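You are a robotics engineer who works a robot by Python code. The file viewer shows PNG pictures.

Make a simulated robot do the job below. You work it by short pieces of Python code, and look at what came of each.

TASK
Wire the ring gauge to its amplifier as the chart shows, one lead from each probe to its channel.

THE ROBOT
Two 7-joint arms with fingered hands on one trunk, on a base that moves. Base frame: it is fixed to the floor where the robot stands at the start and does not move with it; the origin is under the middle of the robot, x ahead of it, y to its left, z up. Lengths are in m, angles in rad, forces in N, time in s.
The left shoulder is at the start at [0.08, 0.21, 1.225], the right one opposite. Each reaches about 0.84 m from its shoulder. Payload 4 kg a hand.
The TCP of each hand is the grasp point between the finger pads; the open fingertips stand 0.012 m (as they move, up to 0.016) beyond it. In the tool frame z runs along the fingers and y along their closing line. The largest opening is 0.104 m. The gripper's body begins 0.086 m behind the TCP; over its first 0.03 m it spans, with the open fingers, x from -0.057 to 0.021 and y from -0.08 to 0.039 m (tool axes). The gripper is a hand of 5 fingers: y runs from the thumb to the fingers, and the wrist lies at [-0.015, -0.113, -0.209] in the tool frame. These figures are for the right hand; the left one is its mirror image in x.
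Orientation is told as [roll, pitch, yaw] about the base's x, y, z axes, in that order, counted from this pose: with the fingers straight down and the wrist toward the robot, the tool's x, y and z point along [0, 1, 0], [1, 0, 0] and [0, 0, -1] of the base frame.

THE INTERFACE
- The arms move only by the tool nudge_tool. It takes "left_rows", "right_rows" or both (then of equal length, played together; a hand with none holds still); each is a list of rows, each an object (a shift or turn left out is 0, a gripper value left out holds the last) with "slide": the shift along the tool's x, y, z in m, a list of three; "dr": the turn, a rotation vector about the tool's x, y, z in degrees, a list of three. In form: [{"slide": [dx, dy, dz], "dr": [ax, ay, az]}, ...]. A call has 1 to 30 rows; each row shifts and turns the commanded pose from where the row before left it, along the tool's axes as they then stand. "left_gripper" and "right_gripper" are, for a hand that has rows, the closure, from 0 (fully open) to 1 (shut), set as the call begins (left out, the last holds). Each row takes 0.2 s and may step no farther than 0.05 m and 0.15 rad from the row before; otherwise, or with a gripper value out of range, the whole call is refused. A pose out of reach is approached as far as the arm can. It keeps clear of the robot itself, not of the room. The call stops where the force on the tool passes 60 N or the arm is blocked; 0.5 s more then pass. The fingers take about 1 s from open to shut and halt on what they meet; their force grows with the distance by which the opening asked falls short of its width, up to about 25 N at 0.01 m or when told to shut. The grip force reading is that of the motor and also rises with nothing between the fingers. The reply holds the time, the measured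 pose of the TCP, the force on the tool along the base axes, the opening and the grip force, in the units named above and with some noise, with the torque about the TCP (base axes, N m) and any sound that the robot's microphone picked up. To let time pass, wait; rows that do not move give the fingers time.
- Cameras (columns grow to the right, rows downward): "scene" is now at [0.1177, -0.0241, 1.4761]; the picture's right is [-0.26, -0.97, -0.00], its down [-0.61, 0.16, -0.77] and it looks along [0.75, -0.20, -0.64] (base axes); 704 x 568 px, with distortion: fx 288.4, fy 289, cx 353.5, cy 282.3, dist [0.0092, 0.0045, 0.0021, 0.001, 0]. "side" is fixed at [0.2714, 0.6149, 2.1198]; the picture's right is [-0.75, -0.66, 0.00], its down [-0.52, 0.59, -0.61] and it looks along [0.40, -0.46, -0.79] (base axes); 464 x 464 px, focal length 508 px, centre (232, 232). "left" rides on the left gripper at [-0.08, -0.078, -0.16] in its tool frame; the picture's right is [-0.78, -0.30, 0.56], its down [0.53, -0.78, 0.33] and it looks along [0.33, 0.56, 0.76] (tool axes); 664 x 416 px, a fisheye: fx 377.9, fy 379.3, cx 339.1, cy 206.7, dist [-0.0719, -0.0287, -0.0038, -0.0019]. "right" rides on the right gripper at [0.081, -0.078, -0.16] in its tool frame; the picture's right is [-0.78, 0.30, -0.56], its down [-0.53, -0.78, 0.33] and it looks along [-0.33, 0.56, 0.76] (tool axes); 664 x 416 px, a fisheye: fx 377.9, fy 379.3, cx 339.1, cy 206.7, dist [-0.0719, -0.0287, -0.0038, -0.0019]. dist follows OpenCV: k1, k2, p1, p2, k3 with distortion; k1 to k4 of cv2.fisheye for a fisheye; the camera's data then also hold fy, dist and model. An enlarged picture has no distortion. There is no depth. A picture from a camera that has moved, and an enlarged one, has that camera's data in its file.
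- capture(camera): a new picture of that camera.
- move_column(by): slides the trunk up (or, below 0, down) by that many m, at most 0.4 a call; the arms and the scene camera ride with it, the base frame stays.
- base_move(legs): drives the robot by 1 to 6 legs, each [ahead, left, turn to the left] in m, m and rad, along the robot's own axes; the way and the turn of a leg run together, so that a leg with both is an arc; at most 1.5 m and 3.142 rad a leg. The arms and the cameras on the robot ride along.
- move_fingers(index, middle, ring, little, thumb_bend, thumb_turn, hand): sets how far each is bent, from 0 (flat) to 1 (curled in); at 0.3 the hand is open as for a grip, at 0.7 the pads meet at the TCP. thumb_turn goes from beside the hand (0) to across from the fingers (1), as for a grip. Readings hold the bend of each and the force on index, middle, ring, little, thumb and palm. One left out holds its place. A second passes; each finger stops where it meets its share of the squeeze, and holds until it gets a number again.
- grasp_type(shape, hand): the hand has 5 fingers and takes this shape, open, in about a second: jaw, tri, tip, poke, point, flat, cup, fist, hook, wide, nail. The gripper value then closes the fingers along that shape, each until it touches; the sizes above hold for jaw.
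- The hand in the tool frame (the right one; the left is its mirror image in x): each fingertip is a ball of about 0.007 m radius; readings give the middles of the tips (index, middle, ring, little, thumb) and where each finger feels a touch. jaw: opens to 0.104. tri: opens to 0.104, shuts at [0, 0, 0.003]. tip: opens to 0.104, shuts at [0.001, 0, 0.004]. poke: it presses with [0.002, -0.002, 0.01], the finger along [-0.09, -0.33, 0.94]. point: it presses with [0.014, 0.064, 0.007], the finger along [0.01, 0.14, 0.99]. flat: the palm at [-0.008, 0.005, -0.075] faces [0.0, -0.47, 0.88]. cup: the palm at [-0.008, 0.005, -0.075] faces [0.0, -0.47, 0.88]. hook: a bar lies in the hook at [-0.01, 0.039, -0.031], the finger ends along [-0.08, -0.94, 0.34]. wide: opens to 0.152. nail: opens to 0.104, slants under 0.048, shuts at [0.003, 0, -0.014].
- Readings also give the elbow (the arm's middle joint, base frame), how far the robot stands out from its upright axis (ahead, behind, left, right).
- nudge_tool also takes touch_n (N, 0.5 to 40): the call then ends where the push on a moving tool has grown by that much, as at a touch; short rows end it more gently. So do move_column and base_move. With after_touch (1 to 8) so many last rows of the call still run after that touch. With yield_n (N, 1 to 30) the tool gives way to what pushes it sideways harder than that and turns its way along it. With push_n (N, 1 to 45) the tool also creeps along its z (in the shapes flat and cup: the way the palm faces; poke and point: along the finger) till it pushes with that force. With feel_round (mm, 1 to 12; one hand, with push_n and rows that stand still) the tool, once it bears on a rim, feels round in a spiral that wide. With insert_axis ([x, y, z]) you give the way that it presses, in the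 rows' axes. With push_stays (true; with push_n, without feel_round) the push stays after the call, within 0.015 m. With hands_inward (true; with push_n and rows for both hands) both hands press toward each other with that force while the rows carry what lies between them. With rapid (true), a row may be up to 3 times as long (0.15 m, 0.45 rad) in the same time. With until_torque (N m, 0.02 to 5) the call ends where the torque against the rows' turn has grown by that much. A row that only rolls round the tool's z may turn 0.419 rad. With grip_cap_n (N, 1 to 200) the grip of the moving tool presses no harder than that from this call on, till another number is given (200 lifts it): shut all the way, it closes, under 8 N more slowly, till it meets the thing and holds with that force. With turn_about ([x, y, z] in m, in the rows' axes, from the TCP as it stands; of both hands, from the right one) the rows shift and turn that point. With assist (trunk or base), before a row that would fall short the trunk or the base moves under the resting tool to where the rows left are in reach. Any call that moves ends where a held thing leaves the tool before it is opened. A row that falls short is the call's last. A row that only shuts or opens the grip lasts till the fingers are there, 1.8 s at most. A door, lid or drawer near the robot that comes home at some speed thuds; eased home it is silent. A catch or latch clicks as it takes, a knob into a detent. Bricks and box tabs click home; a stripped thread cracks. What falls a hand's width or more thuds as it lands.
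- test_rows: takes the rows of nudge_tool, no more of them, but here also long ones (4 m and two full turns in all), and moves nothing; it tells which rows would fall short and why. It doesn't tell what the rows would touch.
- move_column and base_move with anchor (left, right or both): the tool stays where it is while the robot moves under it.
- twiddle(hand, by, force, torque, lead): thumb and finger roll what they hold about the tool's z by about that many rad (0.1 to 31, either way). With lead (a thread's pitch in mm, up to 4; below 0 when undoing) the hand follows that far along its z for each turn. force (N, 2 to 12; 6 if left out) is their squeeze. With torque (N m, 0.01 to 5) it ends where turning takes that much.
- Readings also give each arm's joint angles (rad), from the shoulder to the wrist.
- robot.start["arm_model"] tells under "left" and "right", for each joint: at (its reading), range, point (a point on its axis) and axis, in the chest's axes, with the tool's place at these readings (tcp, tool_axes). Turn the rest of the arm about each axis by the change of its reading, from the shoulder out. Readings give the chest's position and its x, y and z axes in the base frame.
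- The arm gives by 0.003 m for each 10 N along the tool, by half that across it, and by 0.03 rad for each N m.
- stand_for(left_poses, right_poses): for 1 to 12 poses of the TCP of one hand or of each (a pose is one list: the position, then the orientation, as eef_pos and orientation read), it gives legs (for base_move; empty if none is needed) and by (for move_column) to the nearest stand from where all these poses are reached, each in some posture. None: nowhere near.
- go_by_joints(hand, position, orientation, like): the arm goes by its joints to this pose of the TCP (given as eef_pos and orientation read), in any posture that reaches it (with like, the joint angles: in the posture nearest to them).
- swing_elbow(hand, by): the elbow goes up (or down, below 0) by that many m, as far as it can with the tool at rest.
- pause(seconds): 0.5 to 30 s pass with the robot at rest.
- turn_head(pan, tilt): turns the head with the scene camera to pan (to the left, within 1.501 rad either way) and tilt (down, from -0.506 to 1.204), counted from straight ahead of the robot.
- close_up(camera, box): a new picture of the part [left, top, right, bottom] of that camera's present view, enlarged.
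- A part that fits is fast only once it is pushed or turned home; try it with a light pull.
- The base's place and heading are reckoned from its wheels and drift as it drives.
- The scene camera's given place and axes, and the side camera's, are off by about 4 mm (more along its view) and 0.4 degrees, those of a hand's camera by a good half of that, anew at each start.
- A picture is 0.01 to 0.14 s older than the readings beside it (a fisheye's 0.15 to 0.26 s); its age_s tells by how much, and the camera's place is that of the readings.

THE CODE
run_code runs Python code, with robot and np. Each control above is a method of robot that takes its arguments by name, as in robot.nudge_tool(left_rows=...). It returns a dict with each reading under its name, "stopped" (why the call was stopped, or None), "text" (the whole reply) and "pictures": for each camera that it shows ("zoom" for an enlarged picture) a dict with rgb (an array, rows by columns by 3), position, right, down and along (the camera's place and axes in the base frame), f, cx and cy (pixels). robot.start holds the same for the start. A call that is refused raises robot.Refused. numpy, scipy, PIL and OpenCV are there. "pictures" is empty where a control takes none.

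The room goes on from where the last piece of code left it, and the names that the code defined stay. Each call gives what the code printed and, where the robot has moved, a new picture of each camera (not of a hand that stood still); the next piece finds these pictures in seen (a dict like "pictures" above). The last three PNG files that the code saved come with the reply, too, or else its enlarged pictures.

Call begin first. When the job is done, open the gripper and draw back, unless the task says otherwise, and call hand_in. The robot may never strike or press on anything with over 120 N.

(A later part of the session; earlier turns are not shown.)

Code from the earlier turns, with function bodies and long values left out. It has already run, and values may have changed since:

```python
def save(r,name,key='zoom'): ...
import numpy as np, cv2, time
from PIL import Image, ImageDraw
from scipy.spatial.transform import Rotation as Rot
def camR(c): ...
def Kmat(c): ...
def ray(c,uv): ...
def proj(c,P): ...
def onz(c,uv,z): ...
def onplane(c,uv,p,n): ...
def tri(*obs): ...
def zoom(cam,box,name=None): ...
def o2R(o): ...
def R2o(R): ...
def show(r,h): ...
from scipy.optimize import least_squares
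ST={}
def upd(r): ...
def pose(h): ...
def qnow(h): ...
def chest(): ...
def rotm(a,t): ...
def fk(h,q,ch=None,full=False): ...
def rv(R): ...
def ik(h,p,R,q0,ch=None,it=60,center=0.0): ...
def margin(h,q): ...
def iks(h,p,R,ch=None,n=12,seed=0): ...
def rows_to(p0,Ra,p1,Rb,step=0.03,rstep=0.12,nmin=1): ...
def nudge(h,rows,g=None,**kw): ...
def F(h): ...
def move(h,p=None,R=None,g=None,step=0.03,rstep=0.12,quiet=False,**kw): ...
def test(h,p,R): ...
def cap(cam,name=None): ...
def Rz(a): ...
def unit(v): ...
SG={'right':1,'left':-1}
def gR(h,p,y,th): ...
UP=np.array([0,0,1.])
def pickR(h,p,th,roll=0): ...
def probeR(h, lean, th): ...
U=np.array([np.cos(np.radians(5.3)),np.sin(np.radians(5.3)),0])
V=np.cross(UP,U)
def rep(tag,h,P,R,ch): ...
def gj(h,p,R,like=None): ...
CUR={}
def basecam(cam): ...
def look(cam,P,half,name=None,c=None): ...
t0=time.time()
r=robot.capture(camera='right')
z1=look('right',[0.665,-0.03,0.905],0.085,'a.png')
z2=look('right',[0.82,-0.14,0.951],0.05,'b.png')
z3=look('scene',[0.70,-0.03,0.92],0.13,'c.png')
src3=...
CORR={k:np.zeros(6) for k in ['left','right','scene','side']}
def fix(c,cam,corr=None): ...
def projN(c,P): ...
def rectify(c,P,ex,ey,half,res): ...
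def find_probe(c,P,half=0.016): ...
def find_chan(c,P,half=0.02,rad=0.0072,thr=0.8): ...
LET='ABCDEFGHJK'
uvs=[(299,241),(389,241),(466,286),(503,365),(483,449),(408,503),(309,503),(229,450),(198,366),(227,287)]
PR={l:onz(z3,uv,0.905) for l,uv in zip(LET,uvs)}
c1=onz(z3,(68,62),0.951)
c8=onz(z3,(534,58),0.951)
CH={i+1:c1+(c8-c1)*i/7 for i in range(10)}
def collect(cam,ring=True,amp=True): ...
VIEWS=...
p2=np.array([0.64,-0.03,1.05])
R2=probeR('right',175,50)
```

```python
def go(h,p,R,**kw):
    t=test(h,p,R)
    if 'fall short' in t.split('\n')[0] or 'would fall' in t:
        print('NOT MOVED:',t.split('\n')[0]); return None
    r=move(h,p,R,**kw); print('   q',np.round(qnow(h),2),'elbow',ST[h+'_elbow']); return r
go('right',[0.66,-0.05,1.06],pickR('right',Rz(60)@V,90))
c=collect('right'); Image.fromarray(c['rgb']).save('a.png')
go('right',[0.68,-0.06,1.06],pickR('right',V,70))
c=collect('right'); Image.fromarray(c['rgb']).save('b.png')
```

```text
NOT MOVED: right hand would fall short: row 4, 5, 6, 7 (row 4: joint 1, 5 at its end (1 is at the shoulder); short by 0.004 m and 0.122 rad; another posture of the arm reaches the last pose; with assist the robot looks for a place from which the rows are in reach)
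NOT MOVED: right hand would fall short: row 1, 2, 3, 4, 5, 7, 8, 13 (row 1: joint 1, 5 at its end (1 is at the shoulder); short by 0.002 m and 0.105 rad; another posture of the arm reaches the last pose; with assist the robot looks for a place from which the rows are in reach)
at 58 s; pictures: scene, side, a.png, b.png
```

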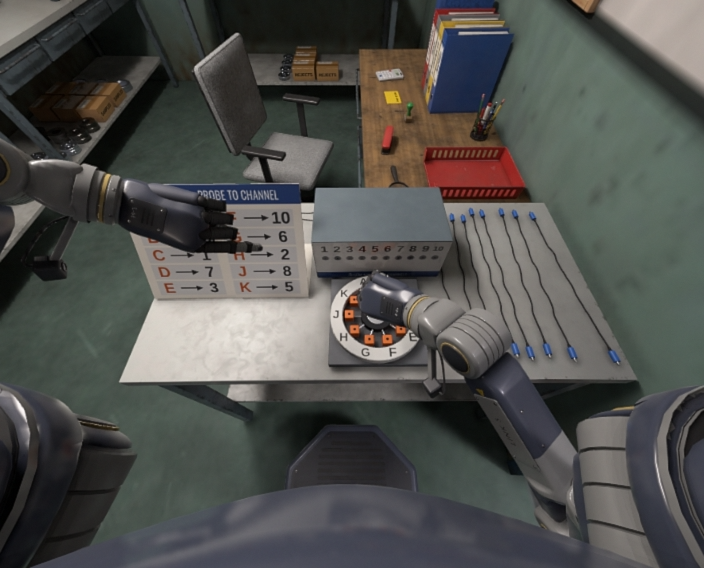

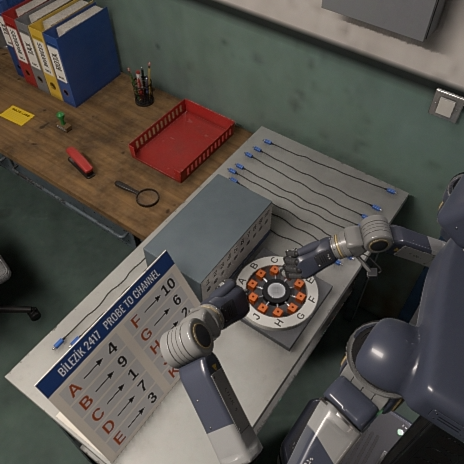

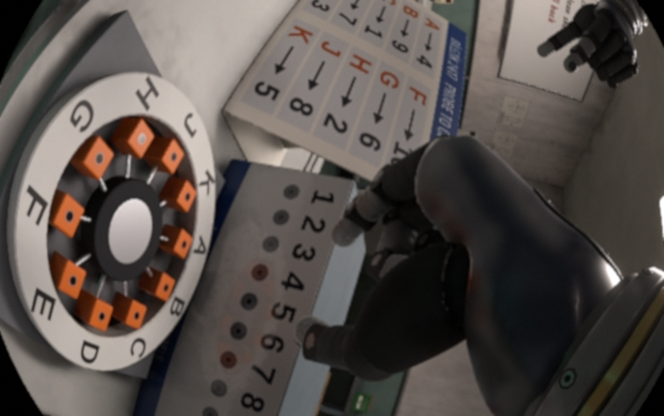

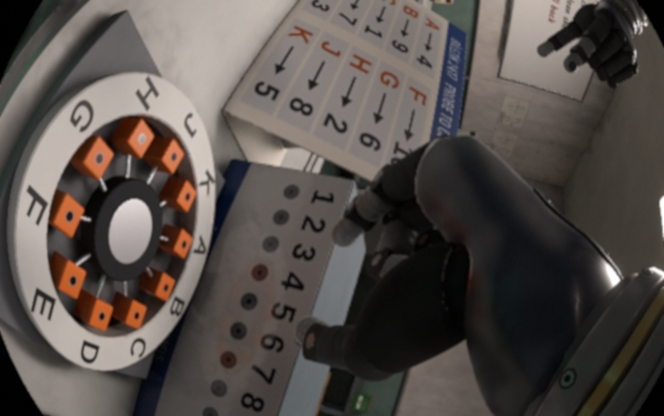

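```python
VIEWS=VIEWS[:-6]
r=upd(robot.swing_elbow(hand='right',by=0.2)); print(qnow('right'),ST['right_elbow'],pose('right')[0],ST['clock'])
if go('right',[0.66,-0.05,1.06],pickR('right',Rz(60)@V,90)):
    c=collect('right'); Image.fromarray(c['rgb']).save('a.png')
if go('right',[0.68,-0.06,1.06],pickR('right',V,70)):
    c=collect('right'); Image.fromarray(c['rgb']).save('b.png')
print(len(VIEWS))
```

```text
[ 1.857  0.34  -2.353  2.316 -2.869  1.028  2.039] [0.3014, -0.321, 1.0475] [ 0.6425 -0.0366  1.0555] 58.4
NOT MOVED: right hand would fall short: row 4, 5, 6, 7 (row 4: joint 1, 5 at its end (1 is at the shoulder); short by 0.004 m and 0.122 rad; another posture of the arm reaches the last pose; with assist the robot looks for a place from which the rows are in reach)
NOT MOVED: right hand would fall short: row 1, 2, 3, 4, 5, 7, 8, 13 (row 1: joint 1, 5 at its end (1 is at the shoulder); short by 0.002 m and 0.105 rad; another posture of the arm reaches the last pose; with assist the robot looks for a place from which the rows are in reach)
9
at 58 s; pictures: scene, side
```

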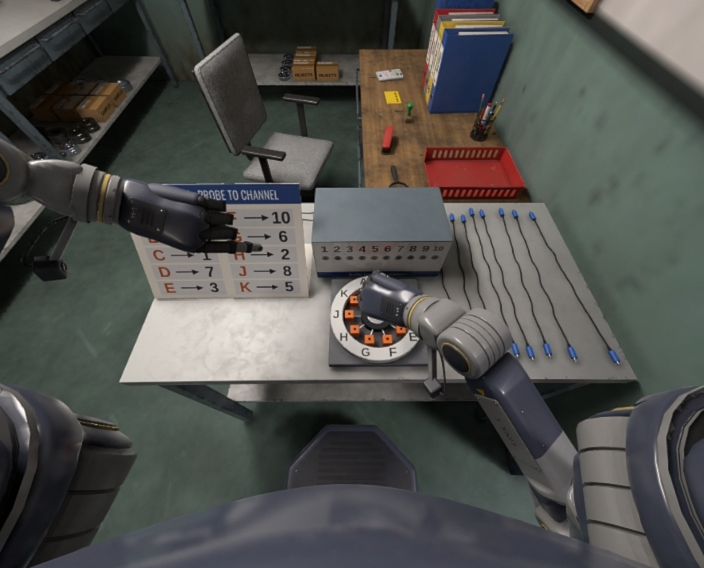

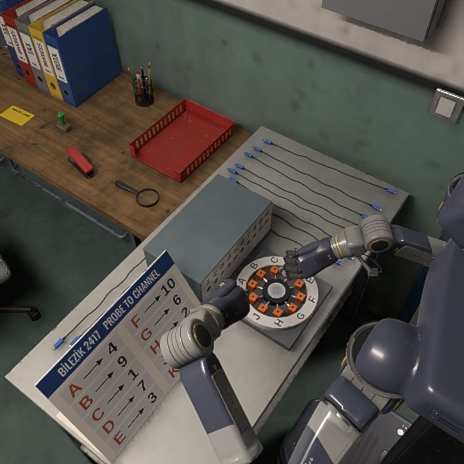

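```python
src4=r'''
ZT=0.858
def handpts(h,p,R):
    s=SG[h]
    L=[([0,0,0.004],0.008),([0,0.035,-0.06],0.015),([0,-0.05,-0.07],0.018),([-0.045*s,0.02,-0.06],0.015),([-0.015*s,-0.03,-0.11],0.04),([0.081*s,-0.078,-0.16],0.028),([-0.015*s,-0.113,-0.209],0.05)]
    return [(p+R@np.array(a),r) for a,r in L]
def boxd(P,c,hs):
    q=np.abs(np.array([(P-c)@U,(P-c)@V,(P-c)[2]]))-hs; return np.linalg.norm(np.maximum(q,0))+min(q.max(),0)
OFF=np.zeros(3)
def obstacles():
    return {'table':(np.array([0.815,0.0,ZT-0.02])+OFF,np.array([0.3,0.605,0.02])),
     'amp':(np.array([0.905,-0.02,0.935])+OFF,np.array([0.1,0.175,0.078])),
     'ring':(np.array([0.667,-0.03,0.88])+OFF,np.array([0.105,0.105,0.025])),
     'chart':(np.array([0.84,0.38,0.99])+OFF,np.array([0.045,0.215,0.14])),
     'chartlow':(np.array([0.77,0.37,0.91])+OFF,np.array([0.04,0.215,0.06])),
     'wall':(np.array([1.2,-0.78,1.0])+OFF,np.array([0.85,0.15,1.0])),
     'cab':(np.array([0.83,-0.62,1.65])+OFF,np.array([0.19,0.07,0.27]))}
def clear(h,q,ch=None,skip_tip=False):
    p,R,P,A=fk(h,q,ch,True); pts=handpts(h,p,R)[1 if skip_tip else 0:]+[(P[3],0.065),((P[3]+P[5])/2,0.055),(P[5],0.06)]
    return min((round(float(boxd(x,*b)-r),3),k,i) for i,(x,r) in enumerate(pts) for k,b in obstacles().items())
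def jclear(h,q1,q0=None):
    q0=qnow(h) if q0 is None else q0
    return min(clear(h,q0+(q1-q0)*t) for t in np.linspace(0,1,15))
QP=np.array([0.8,0.9,-1.4,1.4,-1.5,1.2,0.7])
def solve(h,p,R,q0=None,ch=None):
    q,e=ik(h,np.array(p,float),R,QP if q0 is None else q0,ch,center=0.5,it=80)
    return q,e
def gjs(h,p,R,q0=None,minc=0.03):
    q,e=solve(h,p,R,q0); c=jclear(h,q)
    print('plan',np.round(q,2),'e %.4f'%e,'clear',c)
    if e>0.004 or c[0]<minc: print('NOT MOVED'); return None
    return gj(h,p,R,q)
'''
open('lib4.py','w').write(src4); exec(src4)
if gjs('right',[0.66,-0.05,1.08],pickR('right',Rz(60)@V,90)):
    c=collect('right'); Image.fromarray(c['rgb']).save('a.png'); print(ST['clock'])
    if go('right',[0.68,-0.06,1.06],pickR('right',V,70)):
        c=collect('right'); Image.fromarray(c['rgb']).save('b.png')
print(len(VIEWS))
```

```text
plan [ 0.78  0.82 -1.14  1.97 -2.08  1.52  2.94] e 0.0000 clear (0.079, 'ring', 0)
right gj [ 0.6595 -0.0497  1.0798] q [ 0.78  0.81 -1.14  1.99 -2.09  1.53  2.95] elbow [0.4897, -0.3601, 1.1133] stop None
61.7
NOT MOVED: right hand would fall short: row 6, 7, 8 (row 6: joint 5, 7 at its end (1 is at the shoulder); short by 0.002 m and 0.105 rad; another posture of the arm reaches the last pose; with assist the robot looks for a place from which the rows are in reach)
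12
at 62 s; pictures: scene, right, side, a.png
```

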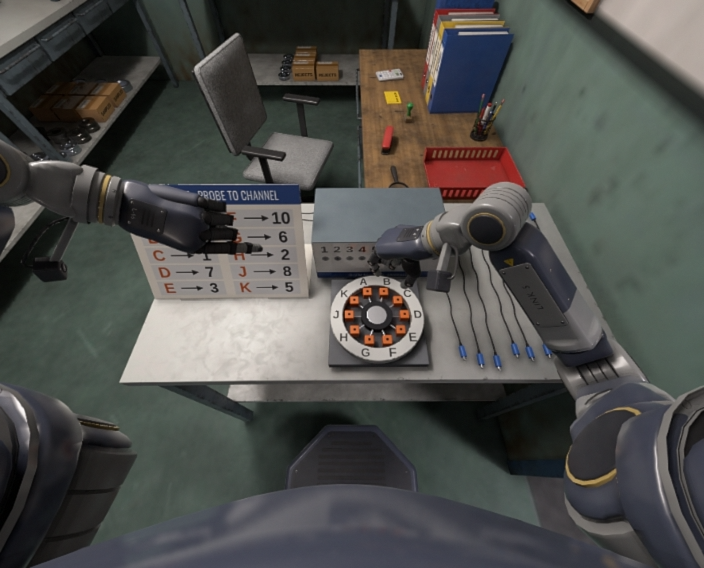

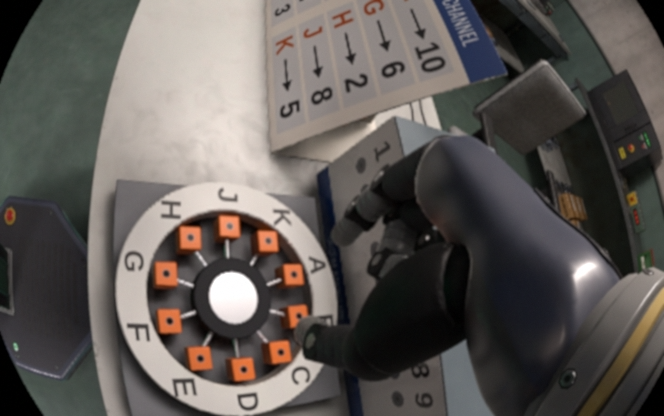

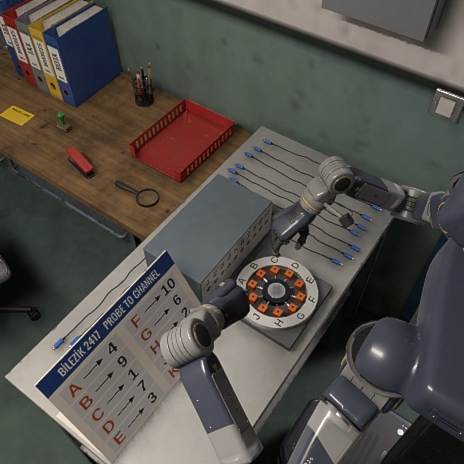

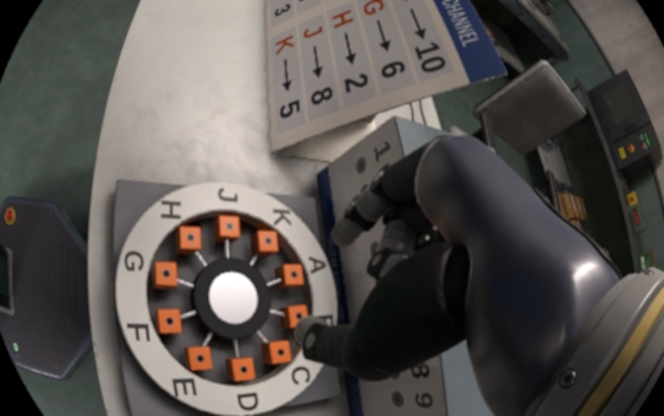

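```python
upd(robot.move_column(by=0.07))
QP=np.array([0.5,0.8,-1.0,1.5,1.0,-1.4,-0.3])
if gjs('right',[0.68,-0.08,1.10],pickR('right',V,70)):
    c=collect('right'); Image.fromarray(c['rgb']).save('a.png'); print(ST['clock'])
    collect('left')
    if go('right',[0.70,-0.06,1.04],pickR('right',U,55,25)):
        c=collect('right'); Image.fromarray(c['rgb']).save('b.png')
print(len(VIEWS))
```

```text
plan [ 0.89  0.2  -1.03  2.1   0.33 -1.49  0.4 ] e 0.0000 clear (0.131, 'amp', 0)
right gj [ 0.6796 -0.0802  1.0994] q [ 0.87  0.18 -1.01  2.12  0.31 -1.49  0.39] elbow [0.3552, -0.2527, 1.099] stop None
68.7
right at [ 0.6998 -0.0591  1.0406] err mm 1.1 deg 0.3 F [-0.5 -0.3  0.1] stop: None
   q [ 0.38  0.25 -1.09  1.86 -0.32 -1.78  2.51] elbow [0.3942, -0.2457, 1.1011]
21
at 72 s; pictures: scene, right, left, side, a.png, b.png
```

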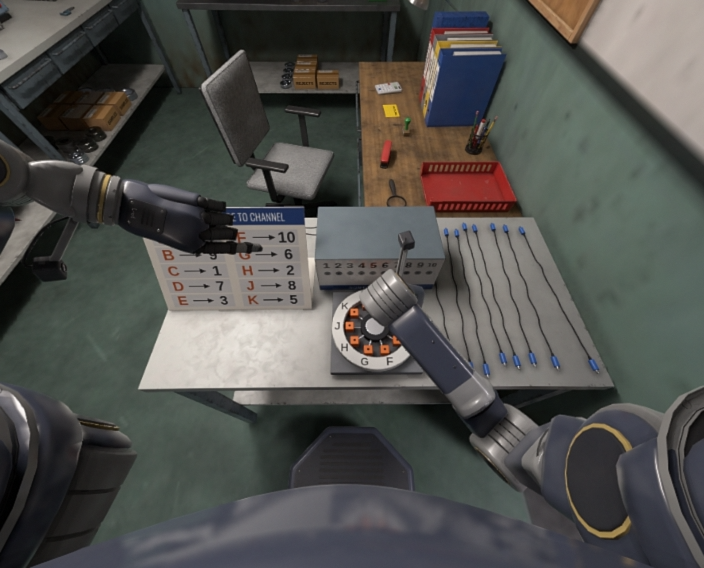

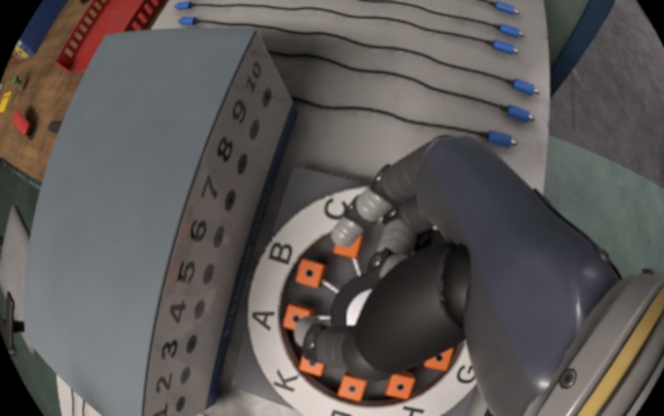

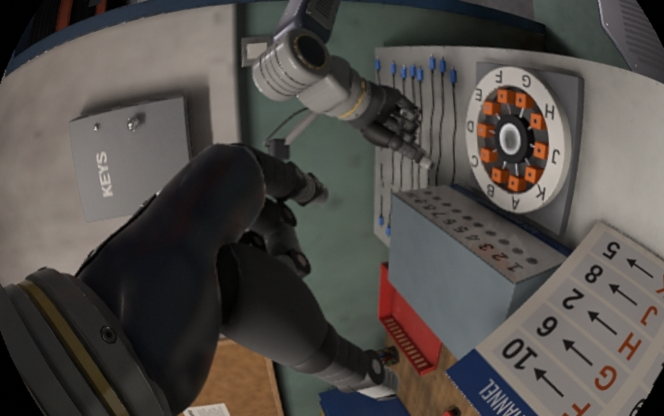

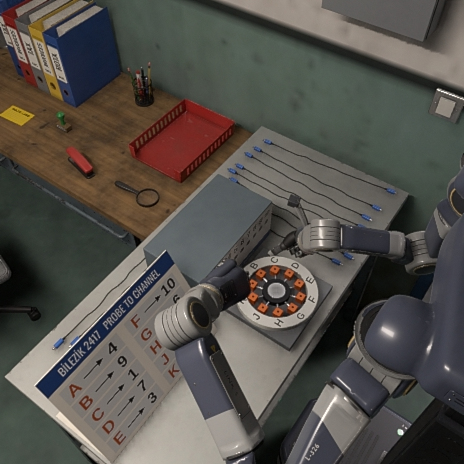

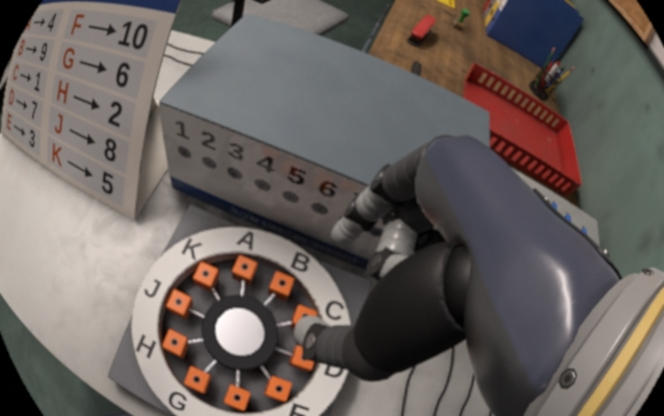

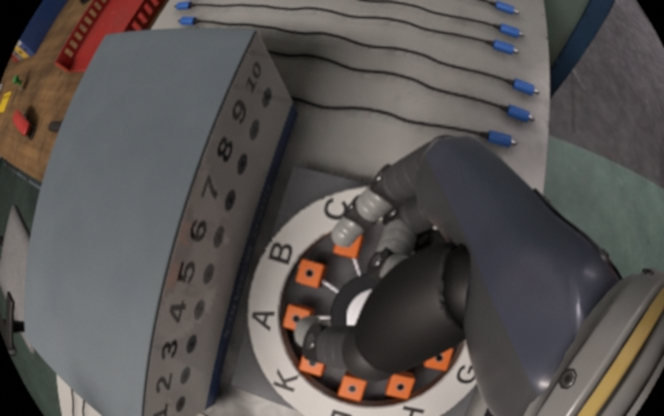

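```python
go('right',[0.66,-0.17,1.08],pickR('right',V,80))
go('right',[0.60,-0.27,1.0],pickR('right',-U,60))
collect('right')
for p,R in [([0.64,0.06,1.08],pickR('left',Rz(-50)@(-V),90)),([0.66,0.02,1.08],pickR('left',-V,70))]:
    if gjs('left',p,R,np.array([0.5,0.6,-1.0,1.8,1.0,-1.4,-0.3])) if p[0]==0.64 else go('left',p,R):
        collect('left')
collect('scene')
print(len(VIEWS))
```

```text
right at [ 0.662  -0.1709  1.0803] err mm 2.2 deg 0.7 F [0.4 0.1 0.1] stop: None
   q [ 0.83  0.   -0.65  2.18  0.25 -1.56 -0.06] elbow [0.3198, -0.2091, 1.0975]
right at [ 0.5997 -0.271   0.999 ] err mm 1.4 deg 0.4 F [-0.3 -0.8  1. ] stop: None
   q [ 1.11  0.73 -1.16  1.2   1.33 -2.01 -1.33] elbow [0.422, -0.3875, 1.1673]
plan [ 0.81  0.7  -1.47  1.99  0.7  -1.3   0.1 ] e 0.0000 clear (0.086, 'chart', 0)
left gj [0.6379 0.0597 1.0776] q [ 0.82  0.67 -1.46  2.    0.68 -1.33  0.08] elbow [0.4017, 0.363, 1.1586] stop None
left at [0.6629 0.0201 1.0825] err mm 3.8 deg 0.3 F [ 1.  -1.1 -0.6] stop: None
   q [ 0.59  0.37 -1.3   2.01  0.1  -1.42  0.96] elbow [0.3736, 0.2844, 1.1165]
33
at 85 s; pictures: scene, right, left, side, 133_zoom.png, 134_zoom.png, 135_zoom.png
```

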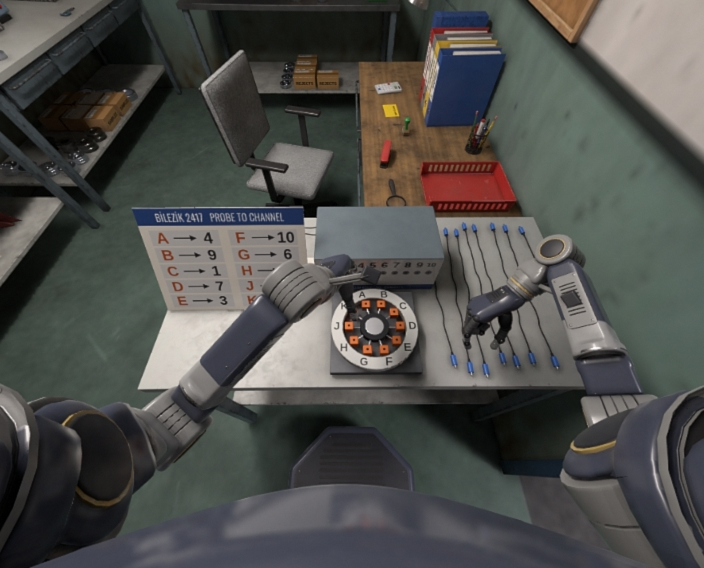

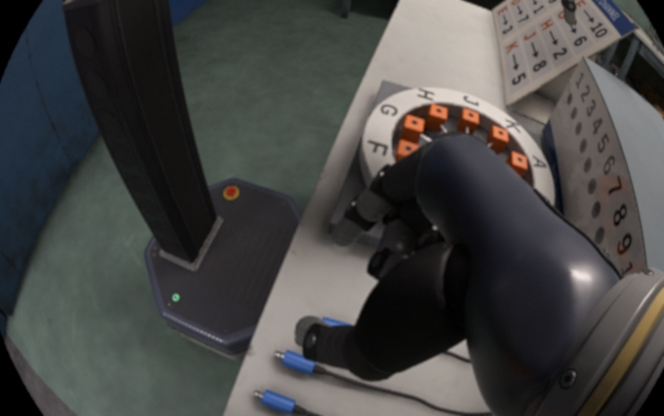

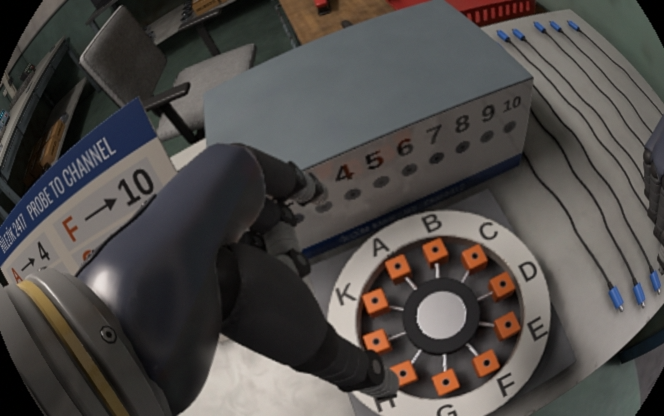

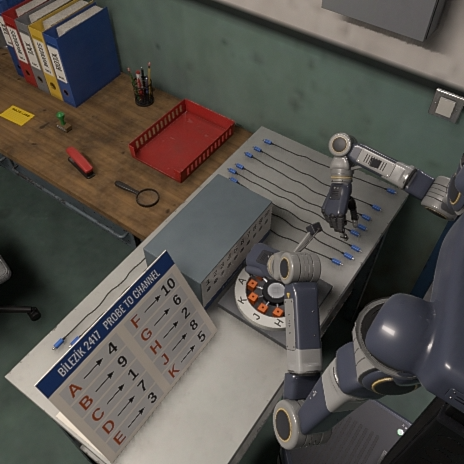

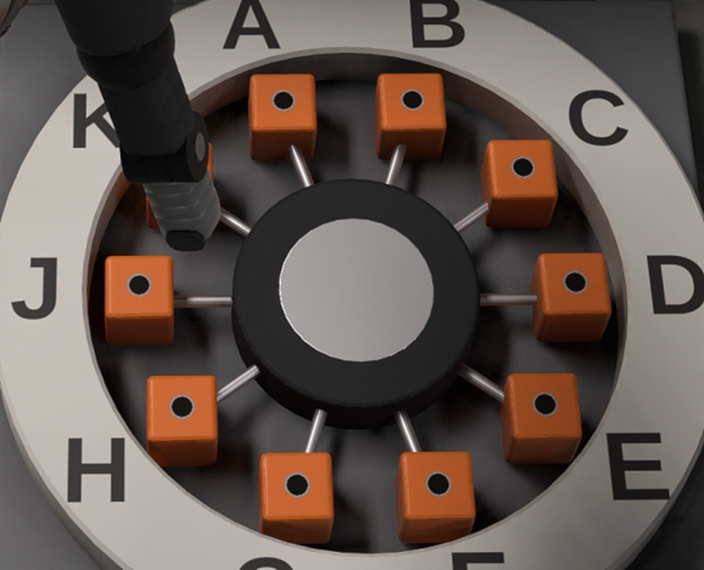

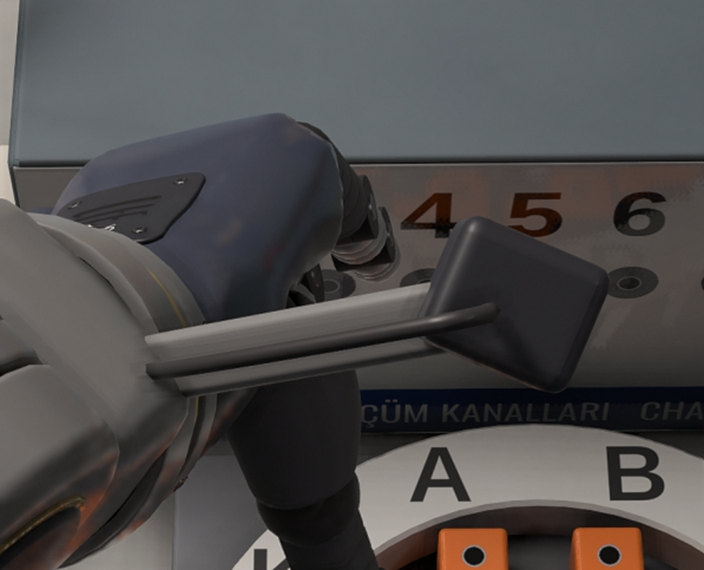

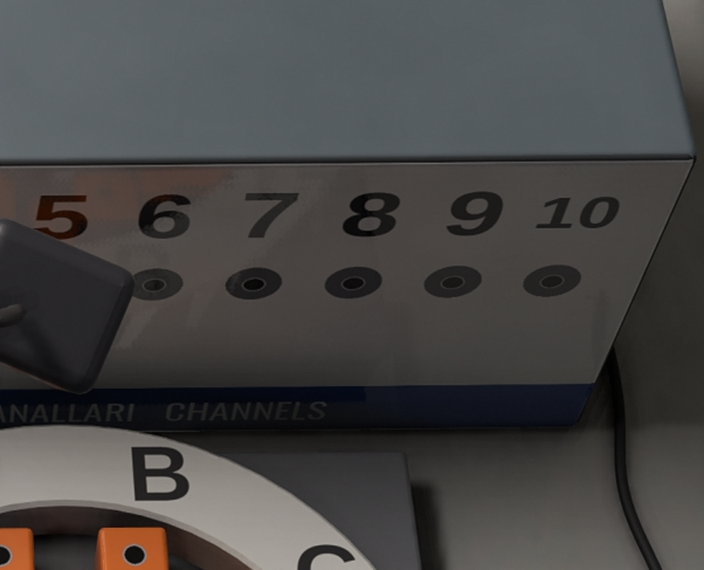

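```python
src5=r'''
def detect(v,hp=0.024,hc=0.024):
    c=fix(v['z'],v['cam']); obs=[]; H,W=c['rgb'].shape[:2]
    def inside(P):
        uv=proj(c,P); return (P-c['position'])@c['along']>0 and 8<uv[0]<W-8 and 8<uv[1]<H-8
    for l in LET:
        if inside(PR[l]):
            f=find_probe(c,PR[l],hp)
            if f and abs(f[1]-0.0076)<0.0009 and inside(f[0]): obs.append((l,proj(c,f[0])))
    for i in CH:
        if inside(CH[i]) and unit(c['position']-CH[i])@(-U)>0.2:
            f=find_chan(c,CH[i],hc,rad=[0.0087,0.009])
            if f and f[1]>0.65 and inside(f[0]): obs.append((i,proj(c,f[0])))
    v['obs']=obs
def ba(views,cams=('left','right','scene'),verbose=True,fs=0.0004):
    keys=list(LET)+list(range(1,11)); P0=np.array([PR[k] if k in PR else CH[k] for k in keys])
    x0=np.r_[P0.ravel(),np.concatenate([CORR[c] for c in cams]) if cams else []]
    vs=[v for v in views if v['obs']]
    def parts(x):
        P=x[:60].reshape(20,3); out=[]
        for v in vs:
            corr=x[60+6*cams.index(v['cam']):][:6] if v['cam'] in cams else CORR[v['cam']]
            c=fix({k:a for k,a in v['z'].items() if k!='rgb'},v['cam'],corr); Q=P[[keys.index(k) for k,_ in v['obs']]]; uv=np.array([u for _,u in v['obs']])
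            d=np.c_[(uv[:,0]-c['cx'])/c['f'],(uv[:,1]-c['cy'])/c['f'],np.ones(len(uv))]@camR(c).T; d/=np.linalg.norm(d,axis=1)[:,None]
            e=Q-c['position']; out.append(e-d*(e*d).sum(1)[:,None])
        return out
    def res(x):
        r=[p.ravel()*(0.5 if v['cam']=='scene' else 1) for p,v in zip(parts(x),vs)]
        pri=np.concatenate([x[60+6*i:66+6*i]/np.array([.004]*3+[.007]*3) for i in range(len(cams))])*0.0004 if cams else []
        return np.r_[np.concatenate(r),pri,(x[:60]-P0.ravel())*0.003]
    s=least_squares(res,x0,loss='soft_l1',f_scale=fs,x_scale=0.001)
    P=s.x[:60].reshape(20,3)
    for k,p in zip(keys,P): (PR if k in PR else CH)[k]=p
    for i,c in enumerate(cams): CORR[c]=s.x[60+6*i:66+6*i]
    if verbose:
        for v,p in zip(vs,parts(s.x)): print(v['cam'],v['kind'],v['st']['clock'],len(p),'mean mm',np.round(p.mean(0)*1e3,2),'max %.2f'%(np.linalg.norm(p,axis=1).max()*1e3))
        print(CORR)
'''
open('lib5.py','w').write(src5); exec(src5)
t0=time.time()
for v in VIEWS: detect(v)
ba(VIEWS,verbose=False)
for v in VIEWS: detect(v,0.01,0.016)
ba(VIEWS)
for k in PR: print(k,PR[k])
for k in CH: print(k,CH[k])
print(time.time()-t0)
```

```text
right ring 55.9 7 mean mm [-0.23  0.13  0.07] max 0.40
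right amp 55.9 4 mean mm [-0.62  0.1  -0.48] max 0.97
scene both 55.9 18 mean mm [-0.01 -0.03 -0.01] max 0.39
left ring 55.9 10 mean mm [-1.44 -0.71  0.22] max 1.95
left amp 55.9 10 mean mm [-0.98 -0.66 -0.05] max 1.59
left amp 55.9 9 mean mm [-0.84 -0.63  0.19] max 1.40
right ring 57.9 14 mean mm [-0.01 -0.13 -0.04] max 0.40
right amp 57.9 8 mean mm [ 0.15 -0.37 -0.02] max 0.78
right amp 57.9 10 mean mm [ 0.02 -0.19 -0.02] max 0.40
right ring 61.7 9 mean mm [0.41 1.05 0.29] max 1.36
right amp 61.7 2 mean mm [0.34 0.92 0.59] max 1.26
right amp 61.7 1 mean mm [0.51 1.02 0.24] max 1.16
right ring 68.7 8 mean mm [-0.12  0.04  0.  ] max 0.35
right amp 68.7 5 mean mm [-0.11  0.41  0.06] max 0.60
right amp 68.7 1 mean mm [0.07 0.59 0.07] max 0.60
left ring 68.7 10 mean mm [ 0.28  0.33 -0.21] max 0.79
left amp 68.7 11 mean mm [ 0.54  0.53 -0.14] max 1.05
left amp 68.7 9 mean mm [ 0.58  0.44 -0.08] max 0.97
right ring 72.0 3 mean mm [-1.19 -1.74 -0.34] max 2.95
right amp 72.0 6 mean mm [-1.17  0.29 -0.44] max 2.50
right amp 72.0 6 mean mm [0.52 0.1  0.25] max 1.76
right ring 78.7 6 mean mm [-0.68 -0.19 -0.28] max 1.20
right amp 78.7 8 mean mm [ 0.04 -0.01  0.02] max 0.39
right amp 78.7 9 mean mm [ 0.11 -0.1  -0.04] max 0.77
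left ring 82.7 10 mean mm [0.84 0.99 0.07] max 1.66
left amp 82.7 2 mean mm [0.62 0.83 0.37] max 1.18
left amp 82.7 5 mean mm [0.63 1.   0.02] max 1.32
left ring 85.5 10 mean mm [ 0.16 -1.14  0.09] max 1.40
left amp 85.5 5 mean mm [ 0.01 -1.19 -0.03] max 1.41
left amp 85.5 5 mean mm [-0.55 -0.69 -0.22] max 1.22
scene ring 85.5 9 mean mm [-0.06 -0.02 -0.02] max 0.34
scene amp 85.5 3 mean mm [0.08 0.08 0.04] max 0.22
scene amp 85.5 6 mean mm [0.07 0.07 0.04] max 0.31
{'left': array([-0.0004,  0.0007, -0.0047,  0.0038,  0.0018, -0.007 ]), 'right': array([ 0.002 ,  0.0005,  0.0053,  0.0009, -0.0057,  0.0019]), 'scene': array([ 0.0025,  0.0006, -0.004 , -0.003 , -0.0001, -0.0077]), 'side': array([0., 0., 0., 0., 0., 0.])}
A [ 0.7334 -0.0075  0.8955]
B [ 0.7378 -0.0506  0.8954]
C [ 0.7156 -0.0884  0.8955]
D [ 0.6756 -0.106   0.8956]
E [ 0.6331 -0.0966  0.8958]
F [ 0.6044 -0.064   0.8958]
G [ 0.6001 -0.0207  0.8958]
H [0.6223 0.017  0.8956]
J [0.6621 0.0345 0.8955]
K [0.7044 0.0249 0.8957]
1 [0.7941 0.1098 0.9442]
2 [0.7976 0.0777 0.9441]
3 [0.8009 0.0462 0.9439]
4 [0.8041 0.0137 0.944 ]
5 [ 0.8075 -0.0182  0.944 ]
6 [ 0.8106 -0.0503  0.944 ]
7 [ 0.8139 -0.0821  0.9439]
8 [ 0.817  -0.1141  0.9441]
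9 [ 0.8202 -0.1464  0.9441]
10 [ 0.8237 -0.1785  0.944 ]
19.719162702560425
at 85 s; pictures: none, as the robot has not moved
```

```python
src6=r'''
RB,LB,LP=0.0075,0.030,0.011
def blueness(im):
    f=im.astype(np.float32); return (f[...,2]-f[...,0])/(f[...,2]+f[...,0]+25)
def bluemask(im,thr=0.27):
    b=cv2.GaussianBlur(blueness(im),(0,0),0.8); m=(b>thr).astype(np.uint8)
    return cv2.morphologyEx(m,cv2.MORPH_CLOSE,np.ones((3,3),np.uint8))
def perp(a):
    e=np.cross(a,UP if abs(a[2])<0.8 else U); e/=np.linalg.norm(e); return e,np.cross(a,e)
_ang=np.linspace(0,2*np.pi,32,endpoint=False)
def cylpts(C,a,rb=None,lb=None,fil=0.0007):
    rb=rb or RB; lb=lb or LB; e1,e2=perp(a); ring=np.cos(_ang)[:,None]*e1+np.sin(_ang)[:,None]*e2
    return np.vstack([C+a*s*(lb/2-f1)+ring*(rb-f2) for s in(1,-1) for f1,f2 in((0,fil),(fil,0))])
def hull(c,P):
    uv=projN(c,P); idx=cv2.convexHull(uv.astype(np.float32),returnPoints=False).ravel(); return uv[idx]
def sdist(H,X):
    E=np.roll(H,-1,0)-H; L=np.linalg.norm(E,axis=1); ok=L>1e-4; N=np.c_[E[:,1],-E[:,0]][ok]/L[ok,None]; H=H[ok]
    if ((H.mean(0)-H)*N).sum(1).mean()>0: N=-N
    return (X@N.T-(H*N).sum(1)).max(1)
def edgepts(c,C,a,tol=0.006,thr=0.27,minb=0):
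    m=bluemask(c['rgb'],thr)
    if minb: m&=(c['rgb'][...,2]>minb).astype(np.uint8)
    k,lab,st,cen=cv2.connectedComponentsWithStats(m); H=hull(c,cylpts(C,a)); mm=c['f']/max(0.02,(C-c['position'])@c['along'])
    keep=np.zeros_like(m)
    for i in range(1,k):
        if st[i,4]<(0.003*mm)**2: continue
        ys,xs=np.nonzero(lab==i); s=max(1,len(xs)//300); d=sdist(H,np.c_[xs,ys][::s].astype(float))
        if (d<tol*mm).mean()>0.5 or (d<0).sum()*s>0.2*cv2.contourArea(H.astype(np.float32)): keep[lab==i]=1
    cs,_=cv2.findContours(keep,cv2.RETR_EXTERNAL,cv2.CHAIN_APPROX_NONE)
    if not cs: return np.zeros((0,2))
    X=np.vstack([x[:,0] for x in cs]).astype(float); Hh,Ww=m.shape
    X=X[(X[:,0]>1)&(X[:,1]>1)&(X[:,0]<Ww-2)&(X[:,1]<Hh-2)]
    X=X[sdist(H,X)<2*tol*mm] if len(X) else X
    return X[::max(1,len(X)//160)]
def fitplug(cs,C0,a0,prior=None,dims=False,tol=0.006,thr=0.27,minb=0,wts=None):
    C0=np.array(C0,float); a0=unit(a0); e1,e2=perp(a0); Xs=[edgepts(c,C0,a0,tol,thr,minb) for c in cs]; wts=wts or [1]*len(cs)
    def un(x): return C0+x[:3]*1e-3,unit(a0+(x[3]*e1+x[4]*e2)*0.05),(RB+x[5]*1e-3 if dims else RB),(LB+x[6]*1e-3 if dims else LB)
    def ds(x):
        C,a,rb,lb=un(x); P=cylpts(C,a,rb,lb); o=[]
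        for c,X in zip(cs,Xs):
            if len(X)<5: o.append(np.zeros(0)); continue
            mm=c['f']/((C-c['position'])@c['along'])*1e-3; o.append((sdist(hull(c,P),X)+0.5)/mm)
        return o
    x=np.zeros(7 if dims else 5)
    for si,so in [(3,6),(1,2),(0.4,0.8),(0.2,0.4)]:
        def res(x):
            r=[]
            for d,w in zip(ds(x),wts):
                s=np.where(d<0,si,so); r.append(w*np.sign(d)*s*np.sqrt(np.log1p((d/s)**2)))
            C,a,_,_=un(x)
            return np.r_[np.concatenate(r),x[:5]*0.01,prior(C,a) if prior else []]
        x=least_squares(res,x,diff_step=None,max_nfev=25,jac=lambda x:np.array([(res(x+e*0.02)-res(x-e*0.02))/0.04 for e in np.eye(len(x))]).T).x
    C,a,rb,lb=un(x); q=[(len(d),round(float((np.abs(d)<0.3).mean()),2) if len(d) else 0) for d in ds(x)]
    return (C,a,q,rb,lb) if dims else (C,a,q)
def draw(c,C,a,name=None,marks=()):
    im=c['rgb'].copy(); H=hull(c,cylpts(C,a)); cv2.polylines(im,[np.round(H*8).astype(np.int32)],True,(255,255,0),1,cv2.LINE_AA,3)
    for P,col in [(C+a*(LB/2+LP),(255,0,0))]+[(m,(0,255,0)) for m in marks]:
        u=np.round(proj(c,P)).astype(int); cv2.drawMarker(im,(int(u[0]),int(u[1])),col,cv2.MARKER_CROSS,14,1)
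    if name: Image.fromarray(im).save(name)
    return im
def see(cam,P,half,name=None,c=None): return fix(look(cam,P,half,name,c),cam)
def side_by_side(ims,name,h=560):
    Image.fromarray(np.hstack([cv2.resize(i,(int(i.shape[1]*h/i.shape[0]),h),interpolation=cv2.INTER_AREA) for i in ims])).save(name)
'''
open('lib6.py','w').write(src6); exec(src6)
sc=fix(seen['scene'],'scene')
P2=onz(sc,(471,368),0.858); print(P2)
cs=[see(cam,P2,0.035) for cam in ['scene','right','left']]
C,a,q,rb,lb=fitplug(cs,P2,-U,dims=True,tol=0.008); print(C,a,q,rb,lb)
side_by_side([draw(c,C,a) for c in cs],'a.png')
```

```text
[ 0.5875 -0.297   0.858 ]
[ 0.5889 -0.2953  0.8579] [-0.9985 -0.0538 -0.0081] [(163, 0.66), (197, 0.5), (299, 0.91)] 0.006826038920696433 0.026495037022939587
at 85 s; pictures: a.png
```

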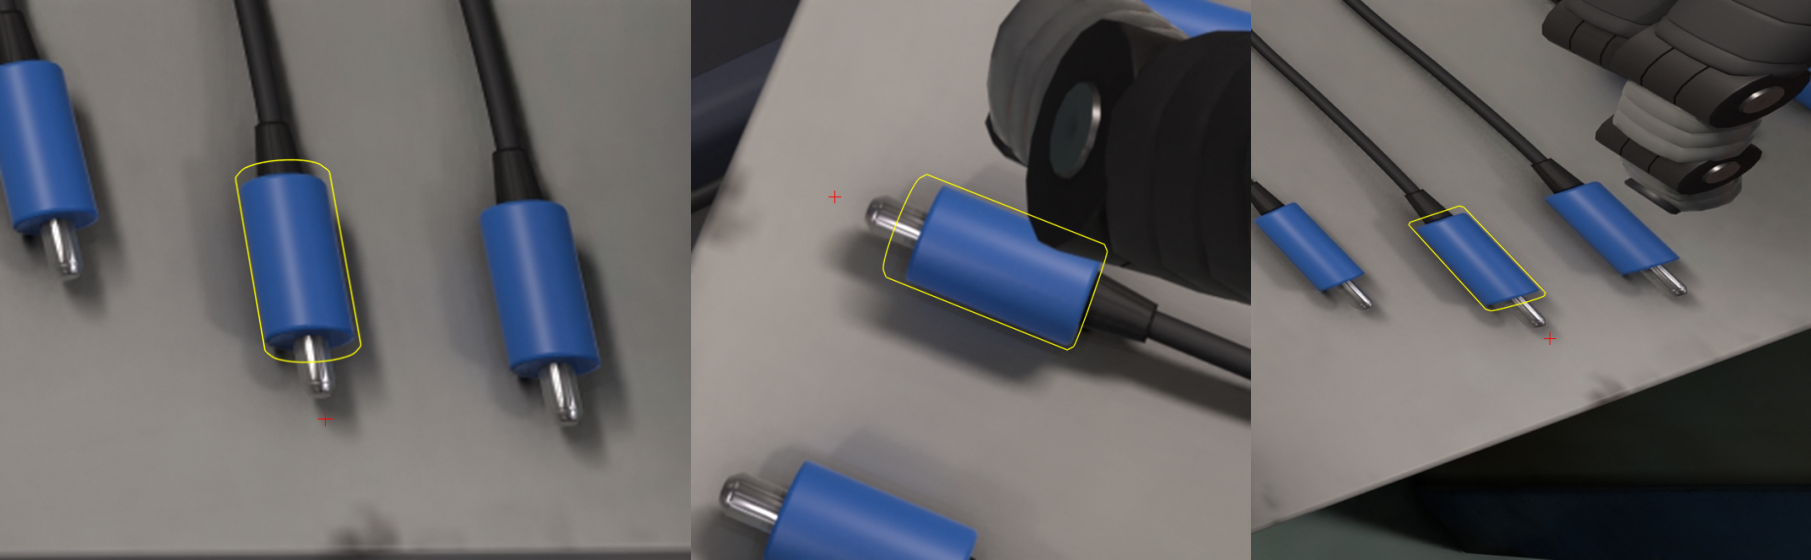

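```python
src7=r'''
RB,LB,LP=0.007,0.026,0.010
ZT=0.8505; ZP=ZT+RB
TIP=np.array([0,-0.0006,0.0038])
def flat(C,a): return [(C[2]-ZP)*1e3*3,a[2]*100]
def locate(cams,P,a,name=None,half=0.035,prior=flat,tol=0.008):
    cs=[see(cam,P,half) for cam in cams]
    C,a,q=fitplug(cs,P,a,prior,tol=tol,wts=[0.4 if c=='scene' and len(cams)>1 else 1 for c in cams])
    if name: side_by_side([draw(c,C,a) for c in cs],name)
    print('plug',C,a,q); return C,a
def graspP(C,a,R,back=0.003): return C-a*back-R@TIP
def tips(h):
    p,R=pose(h); t=np.array(ST[h+'_fingertips']); return p+R@t[0],p+R@t[4]
'''
open('lib7.py','w').write(src7); exec(src7)
C,a=locate(['scene','left'],onz(sc,(454,360),ZP),-U)
TH=55; Rg=pickR('right',a,TH); pg=graspP(C,a,Rg)
go('right',pg+UP*0.035,Rg,g=0.74)
C,a=locate(['right'],C,a,'a.png')
see('left',C+np.array([0.04,0,0.05]),0.11,'b.png')
print(tips('right'),ST['right_finger_gap'])
```

```text
plug [ 0.6046 -0.2538  0.8575] [-0.9857 -0.1684 -0.0032] [(235, 0.6), (162, 0.67)]
right at [ 0.61   -0.2502  0.8953] err mm 2.2 deg 0.4 F [ 0.1 -0.7  0.9] stop: None
   q [ 0.79  0.78 -1.29  0.67  1.41 -1.78 -1.59] elbow [0.4819, -0.3604, 1.1793]
plug [ 0.6078 -0.2536  0.8575] [-0.9858 -0.1679  0.0011] [(211, 0.51)]
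(array([ 0.6041, -0.2308,  0.8924]), array([ 0.6112, -0.2715,  0.8926])) 0.0264
at 87 s; pictures: scene, right, side, a.png, b.png
```

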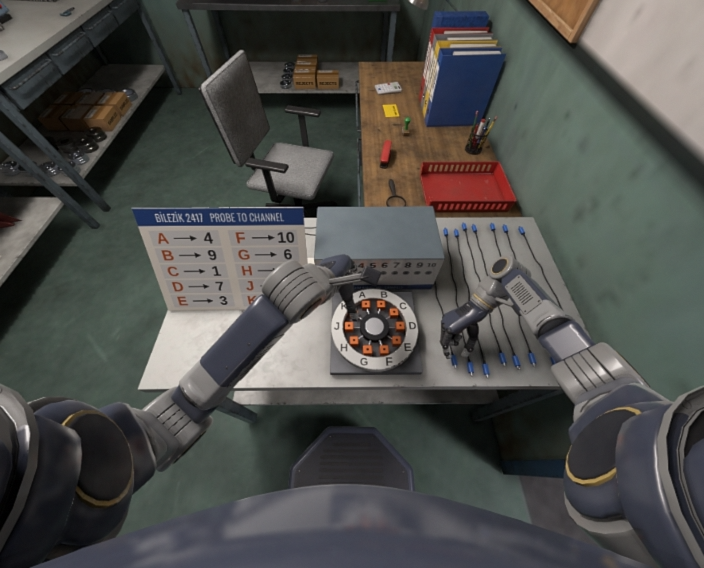

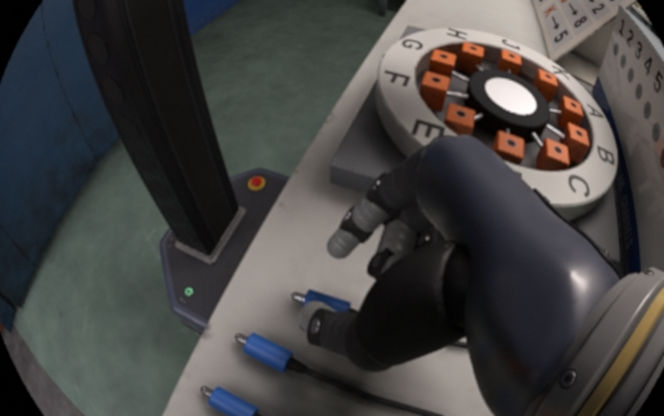

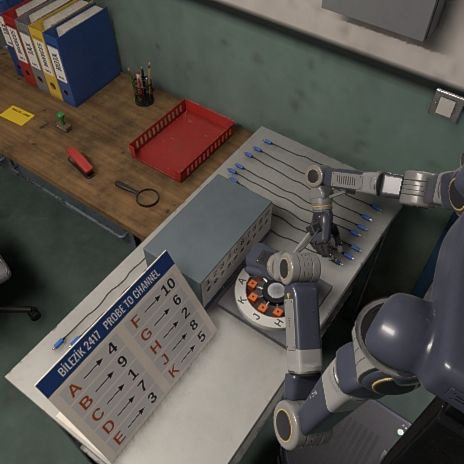

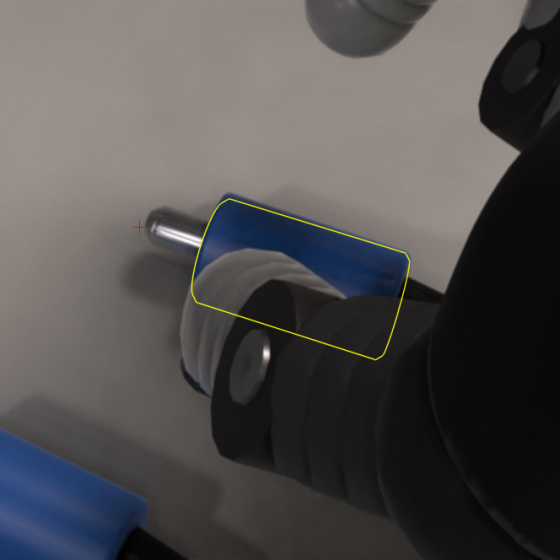

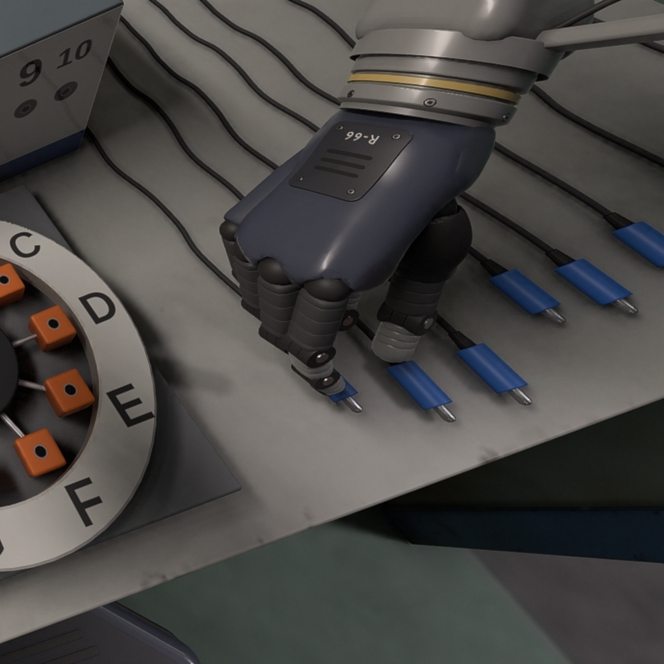

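```python
Rg=pickR('right',a,TH); pg=graspP(C,a,Rg,0.002)
print(pg)
go('right',pg+UP*0.008,Rg)
r=move('right',pg-UP*0.003,Rg,step=0.002,touch_n=2.0)
print(r['text'])
print(tips('right'))
side_by_side([see('right',C,0.04)['rgb'],see('left',C+np.array([0.02,0,0.02]),0.06)['rgb'],see('scene',C+np.array([0.02,0,0.02]),0.06)['rgb']],'a.png')
```

```text
[ 0.6119 -0.2523  0.8606]
right at [ 0.612  -0.2504  0.8686] err mm 1.9 deg 0.2 F [-0.8  0.2  0. ] stop: None
   q [ 0.7   0.78 -1.26  0.51  1.42 -1.72 -1.68] elbow [0.4946, -0.3468, 1.1788]
right at [ 0.612  -0.2527  0.8621] err mm 4.5 deg 0.3 F [-0.4 -0.4  0.5] stop: stopped in row 5 (right hand): the force on the tool changed by as much as was asked; the commanded pose now lies on the row's line, as far along as the tool got
clock: 89.5
left_eef_pos: [0.6619, 0.0206, 1.0838]
left_orientation: [-0.35, 0.006, 0.092]
left_contact_force: [-0.4, -1.7, -0.3]
left_moment: [-0.06, 0.0, -0.03]
left_finger_gap: 0.1042
left_gripper_force: 0.1
left_shape: tip
left_bend: [0.3, 0.93, 0.95, 0.96, 0.3, 0.97]
left_finger forces: [0.1, 0.0, 0.0, 0.0, 0.1, 0.1]
left_fingertips: [[0.0005, 0.0588, 0.0021], [0.009, -0.0038, -0.047], [0.0253, -0.0073, -0.0566], [0.037, -0.0077, -0.0619], [0.0001, -0.0596, 0.0017]]
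left_joint angles: [0.588, 0.37, -1.3, 2.011, 0.096, -1.421, 0.965]
left_elbow: [0.3736, 0.2844, 1.1165]
right_eef_pos: [0.612, -0.2527, 0.8621]
right_orientation: [0.608, 0.003, 1.738]
right_contact_force: [-0.4, -0.4, 0.5]
right_moment: [0.0, 0.01, -0.03]
right_finger_gap: 0.0266
right_gripper_force: 0.0
right_shape: tip
right_bend: [0.59, 0.93, 0.95, 0.96, 0.6, 1.0]
right_finger forces: [0.0, 0.1, 0.2, 0.0, 0.3, 0.1]
right_fingertips: [[0.0003, 0.0201, 0.0038], [-0.0089, -0.0041, -0.0475], [-0.0251, -0.0068, -0.0556], [-0.0358, -0.0085, -0.062], [0.0005, -0.0212, 0.0036]]
right_joint angles: [0.67, 0.78, -1.25, 0.463, 1.421, -1.705, -1.705]
right_elbow: [0.5, -0.3414, 1.1821]
right joints allow a turn about the tool's z of: [3.316, -0.175]
trunk travel left (down, up): [-0.771, 0.069]
robot x, y, heading: [0.2388, -0.0113, 0.087]
stands out: [0.55, 0.27, 0.352, 0.428]
chest position: [0.2434, -0.0105, 1.3964]
chest axes: [[0.9964, 0.0843, -0.0023], [-0.0843, 0.9964, 0.0007], [0.0024, -0.0005, 1.0]]
head pan, tilt: [-0.002, 1.0]
stopped in row 5 (right hand): the force on the tool changed by as much as was asked; the commanded pose now lies on the row's line, as far along as the tool got
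(array([ 0.6063, -0.2333,  0.8591]), array([ 0.6131, -0.274 ,  0.8595]))
at 90 s; pictures: scene, right, side, a.png
```

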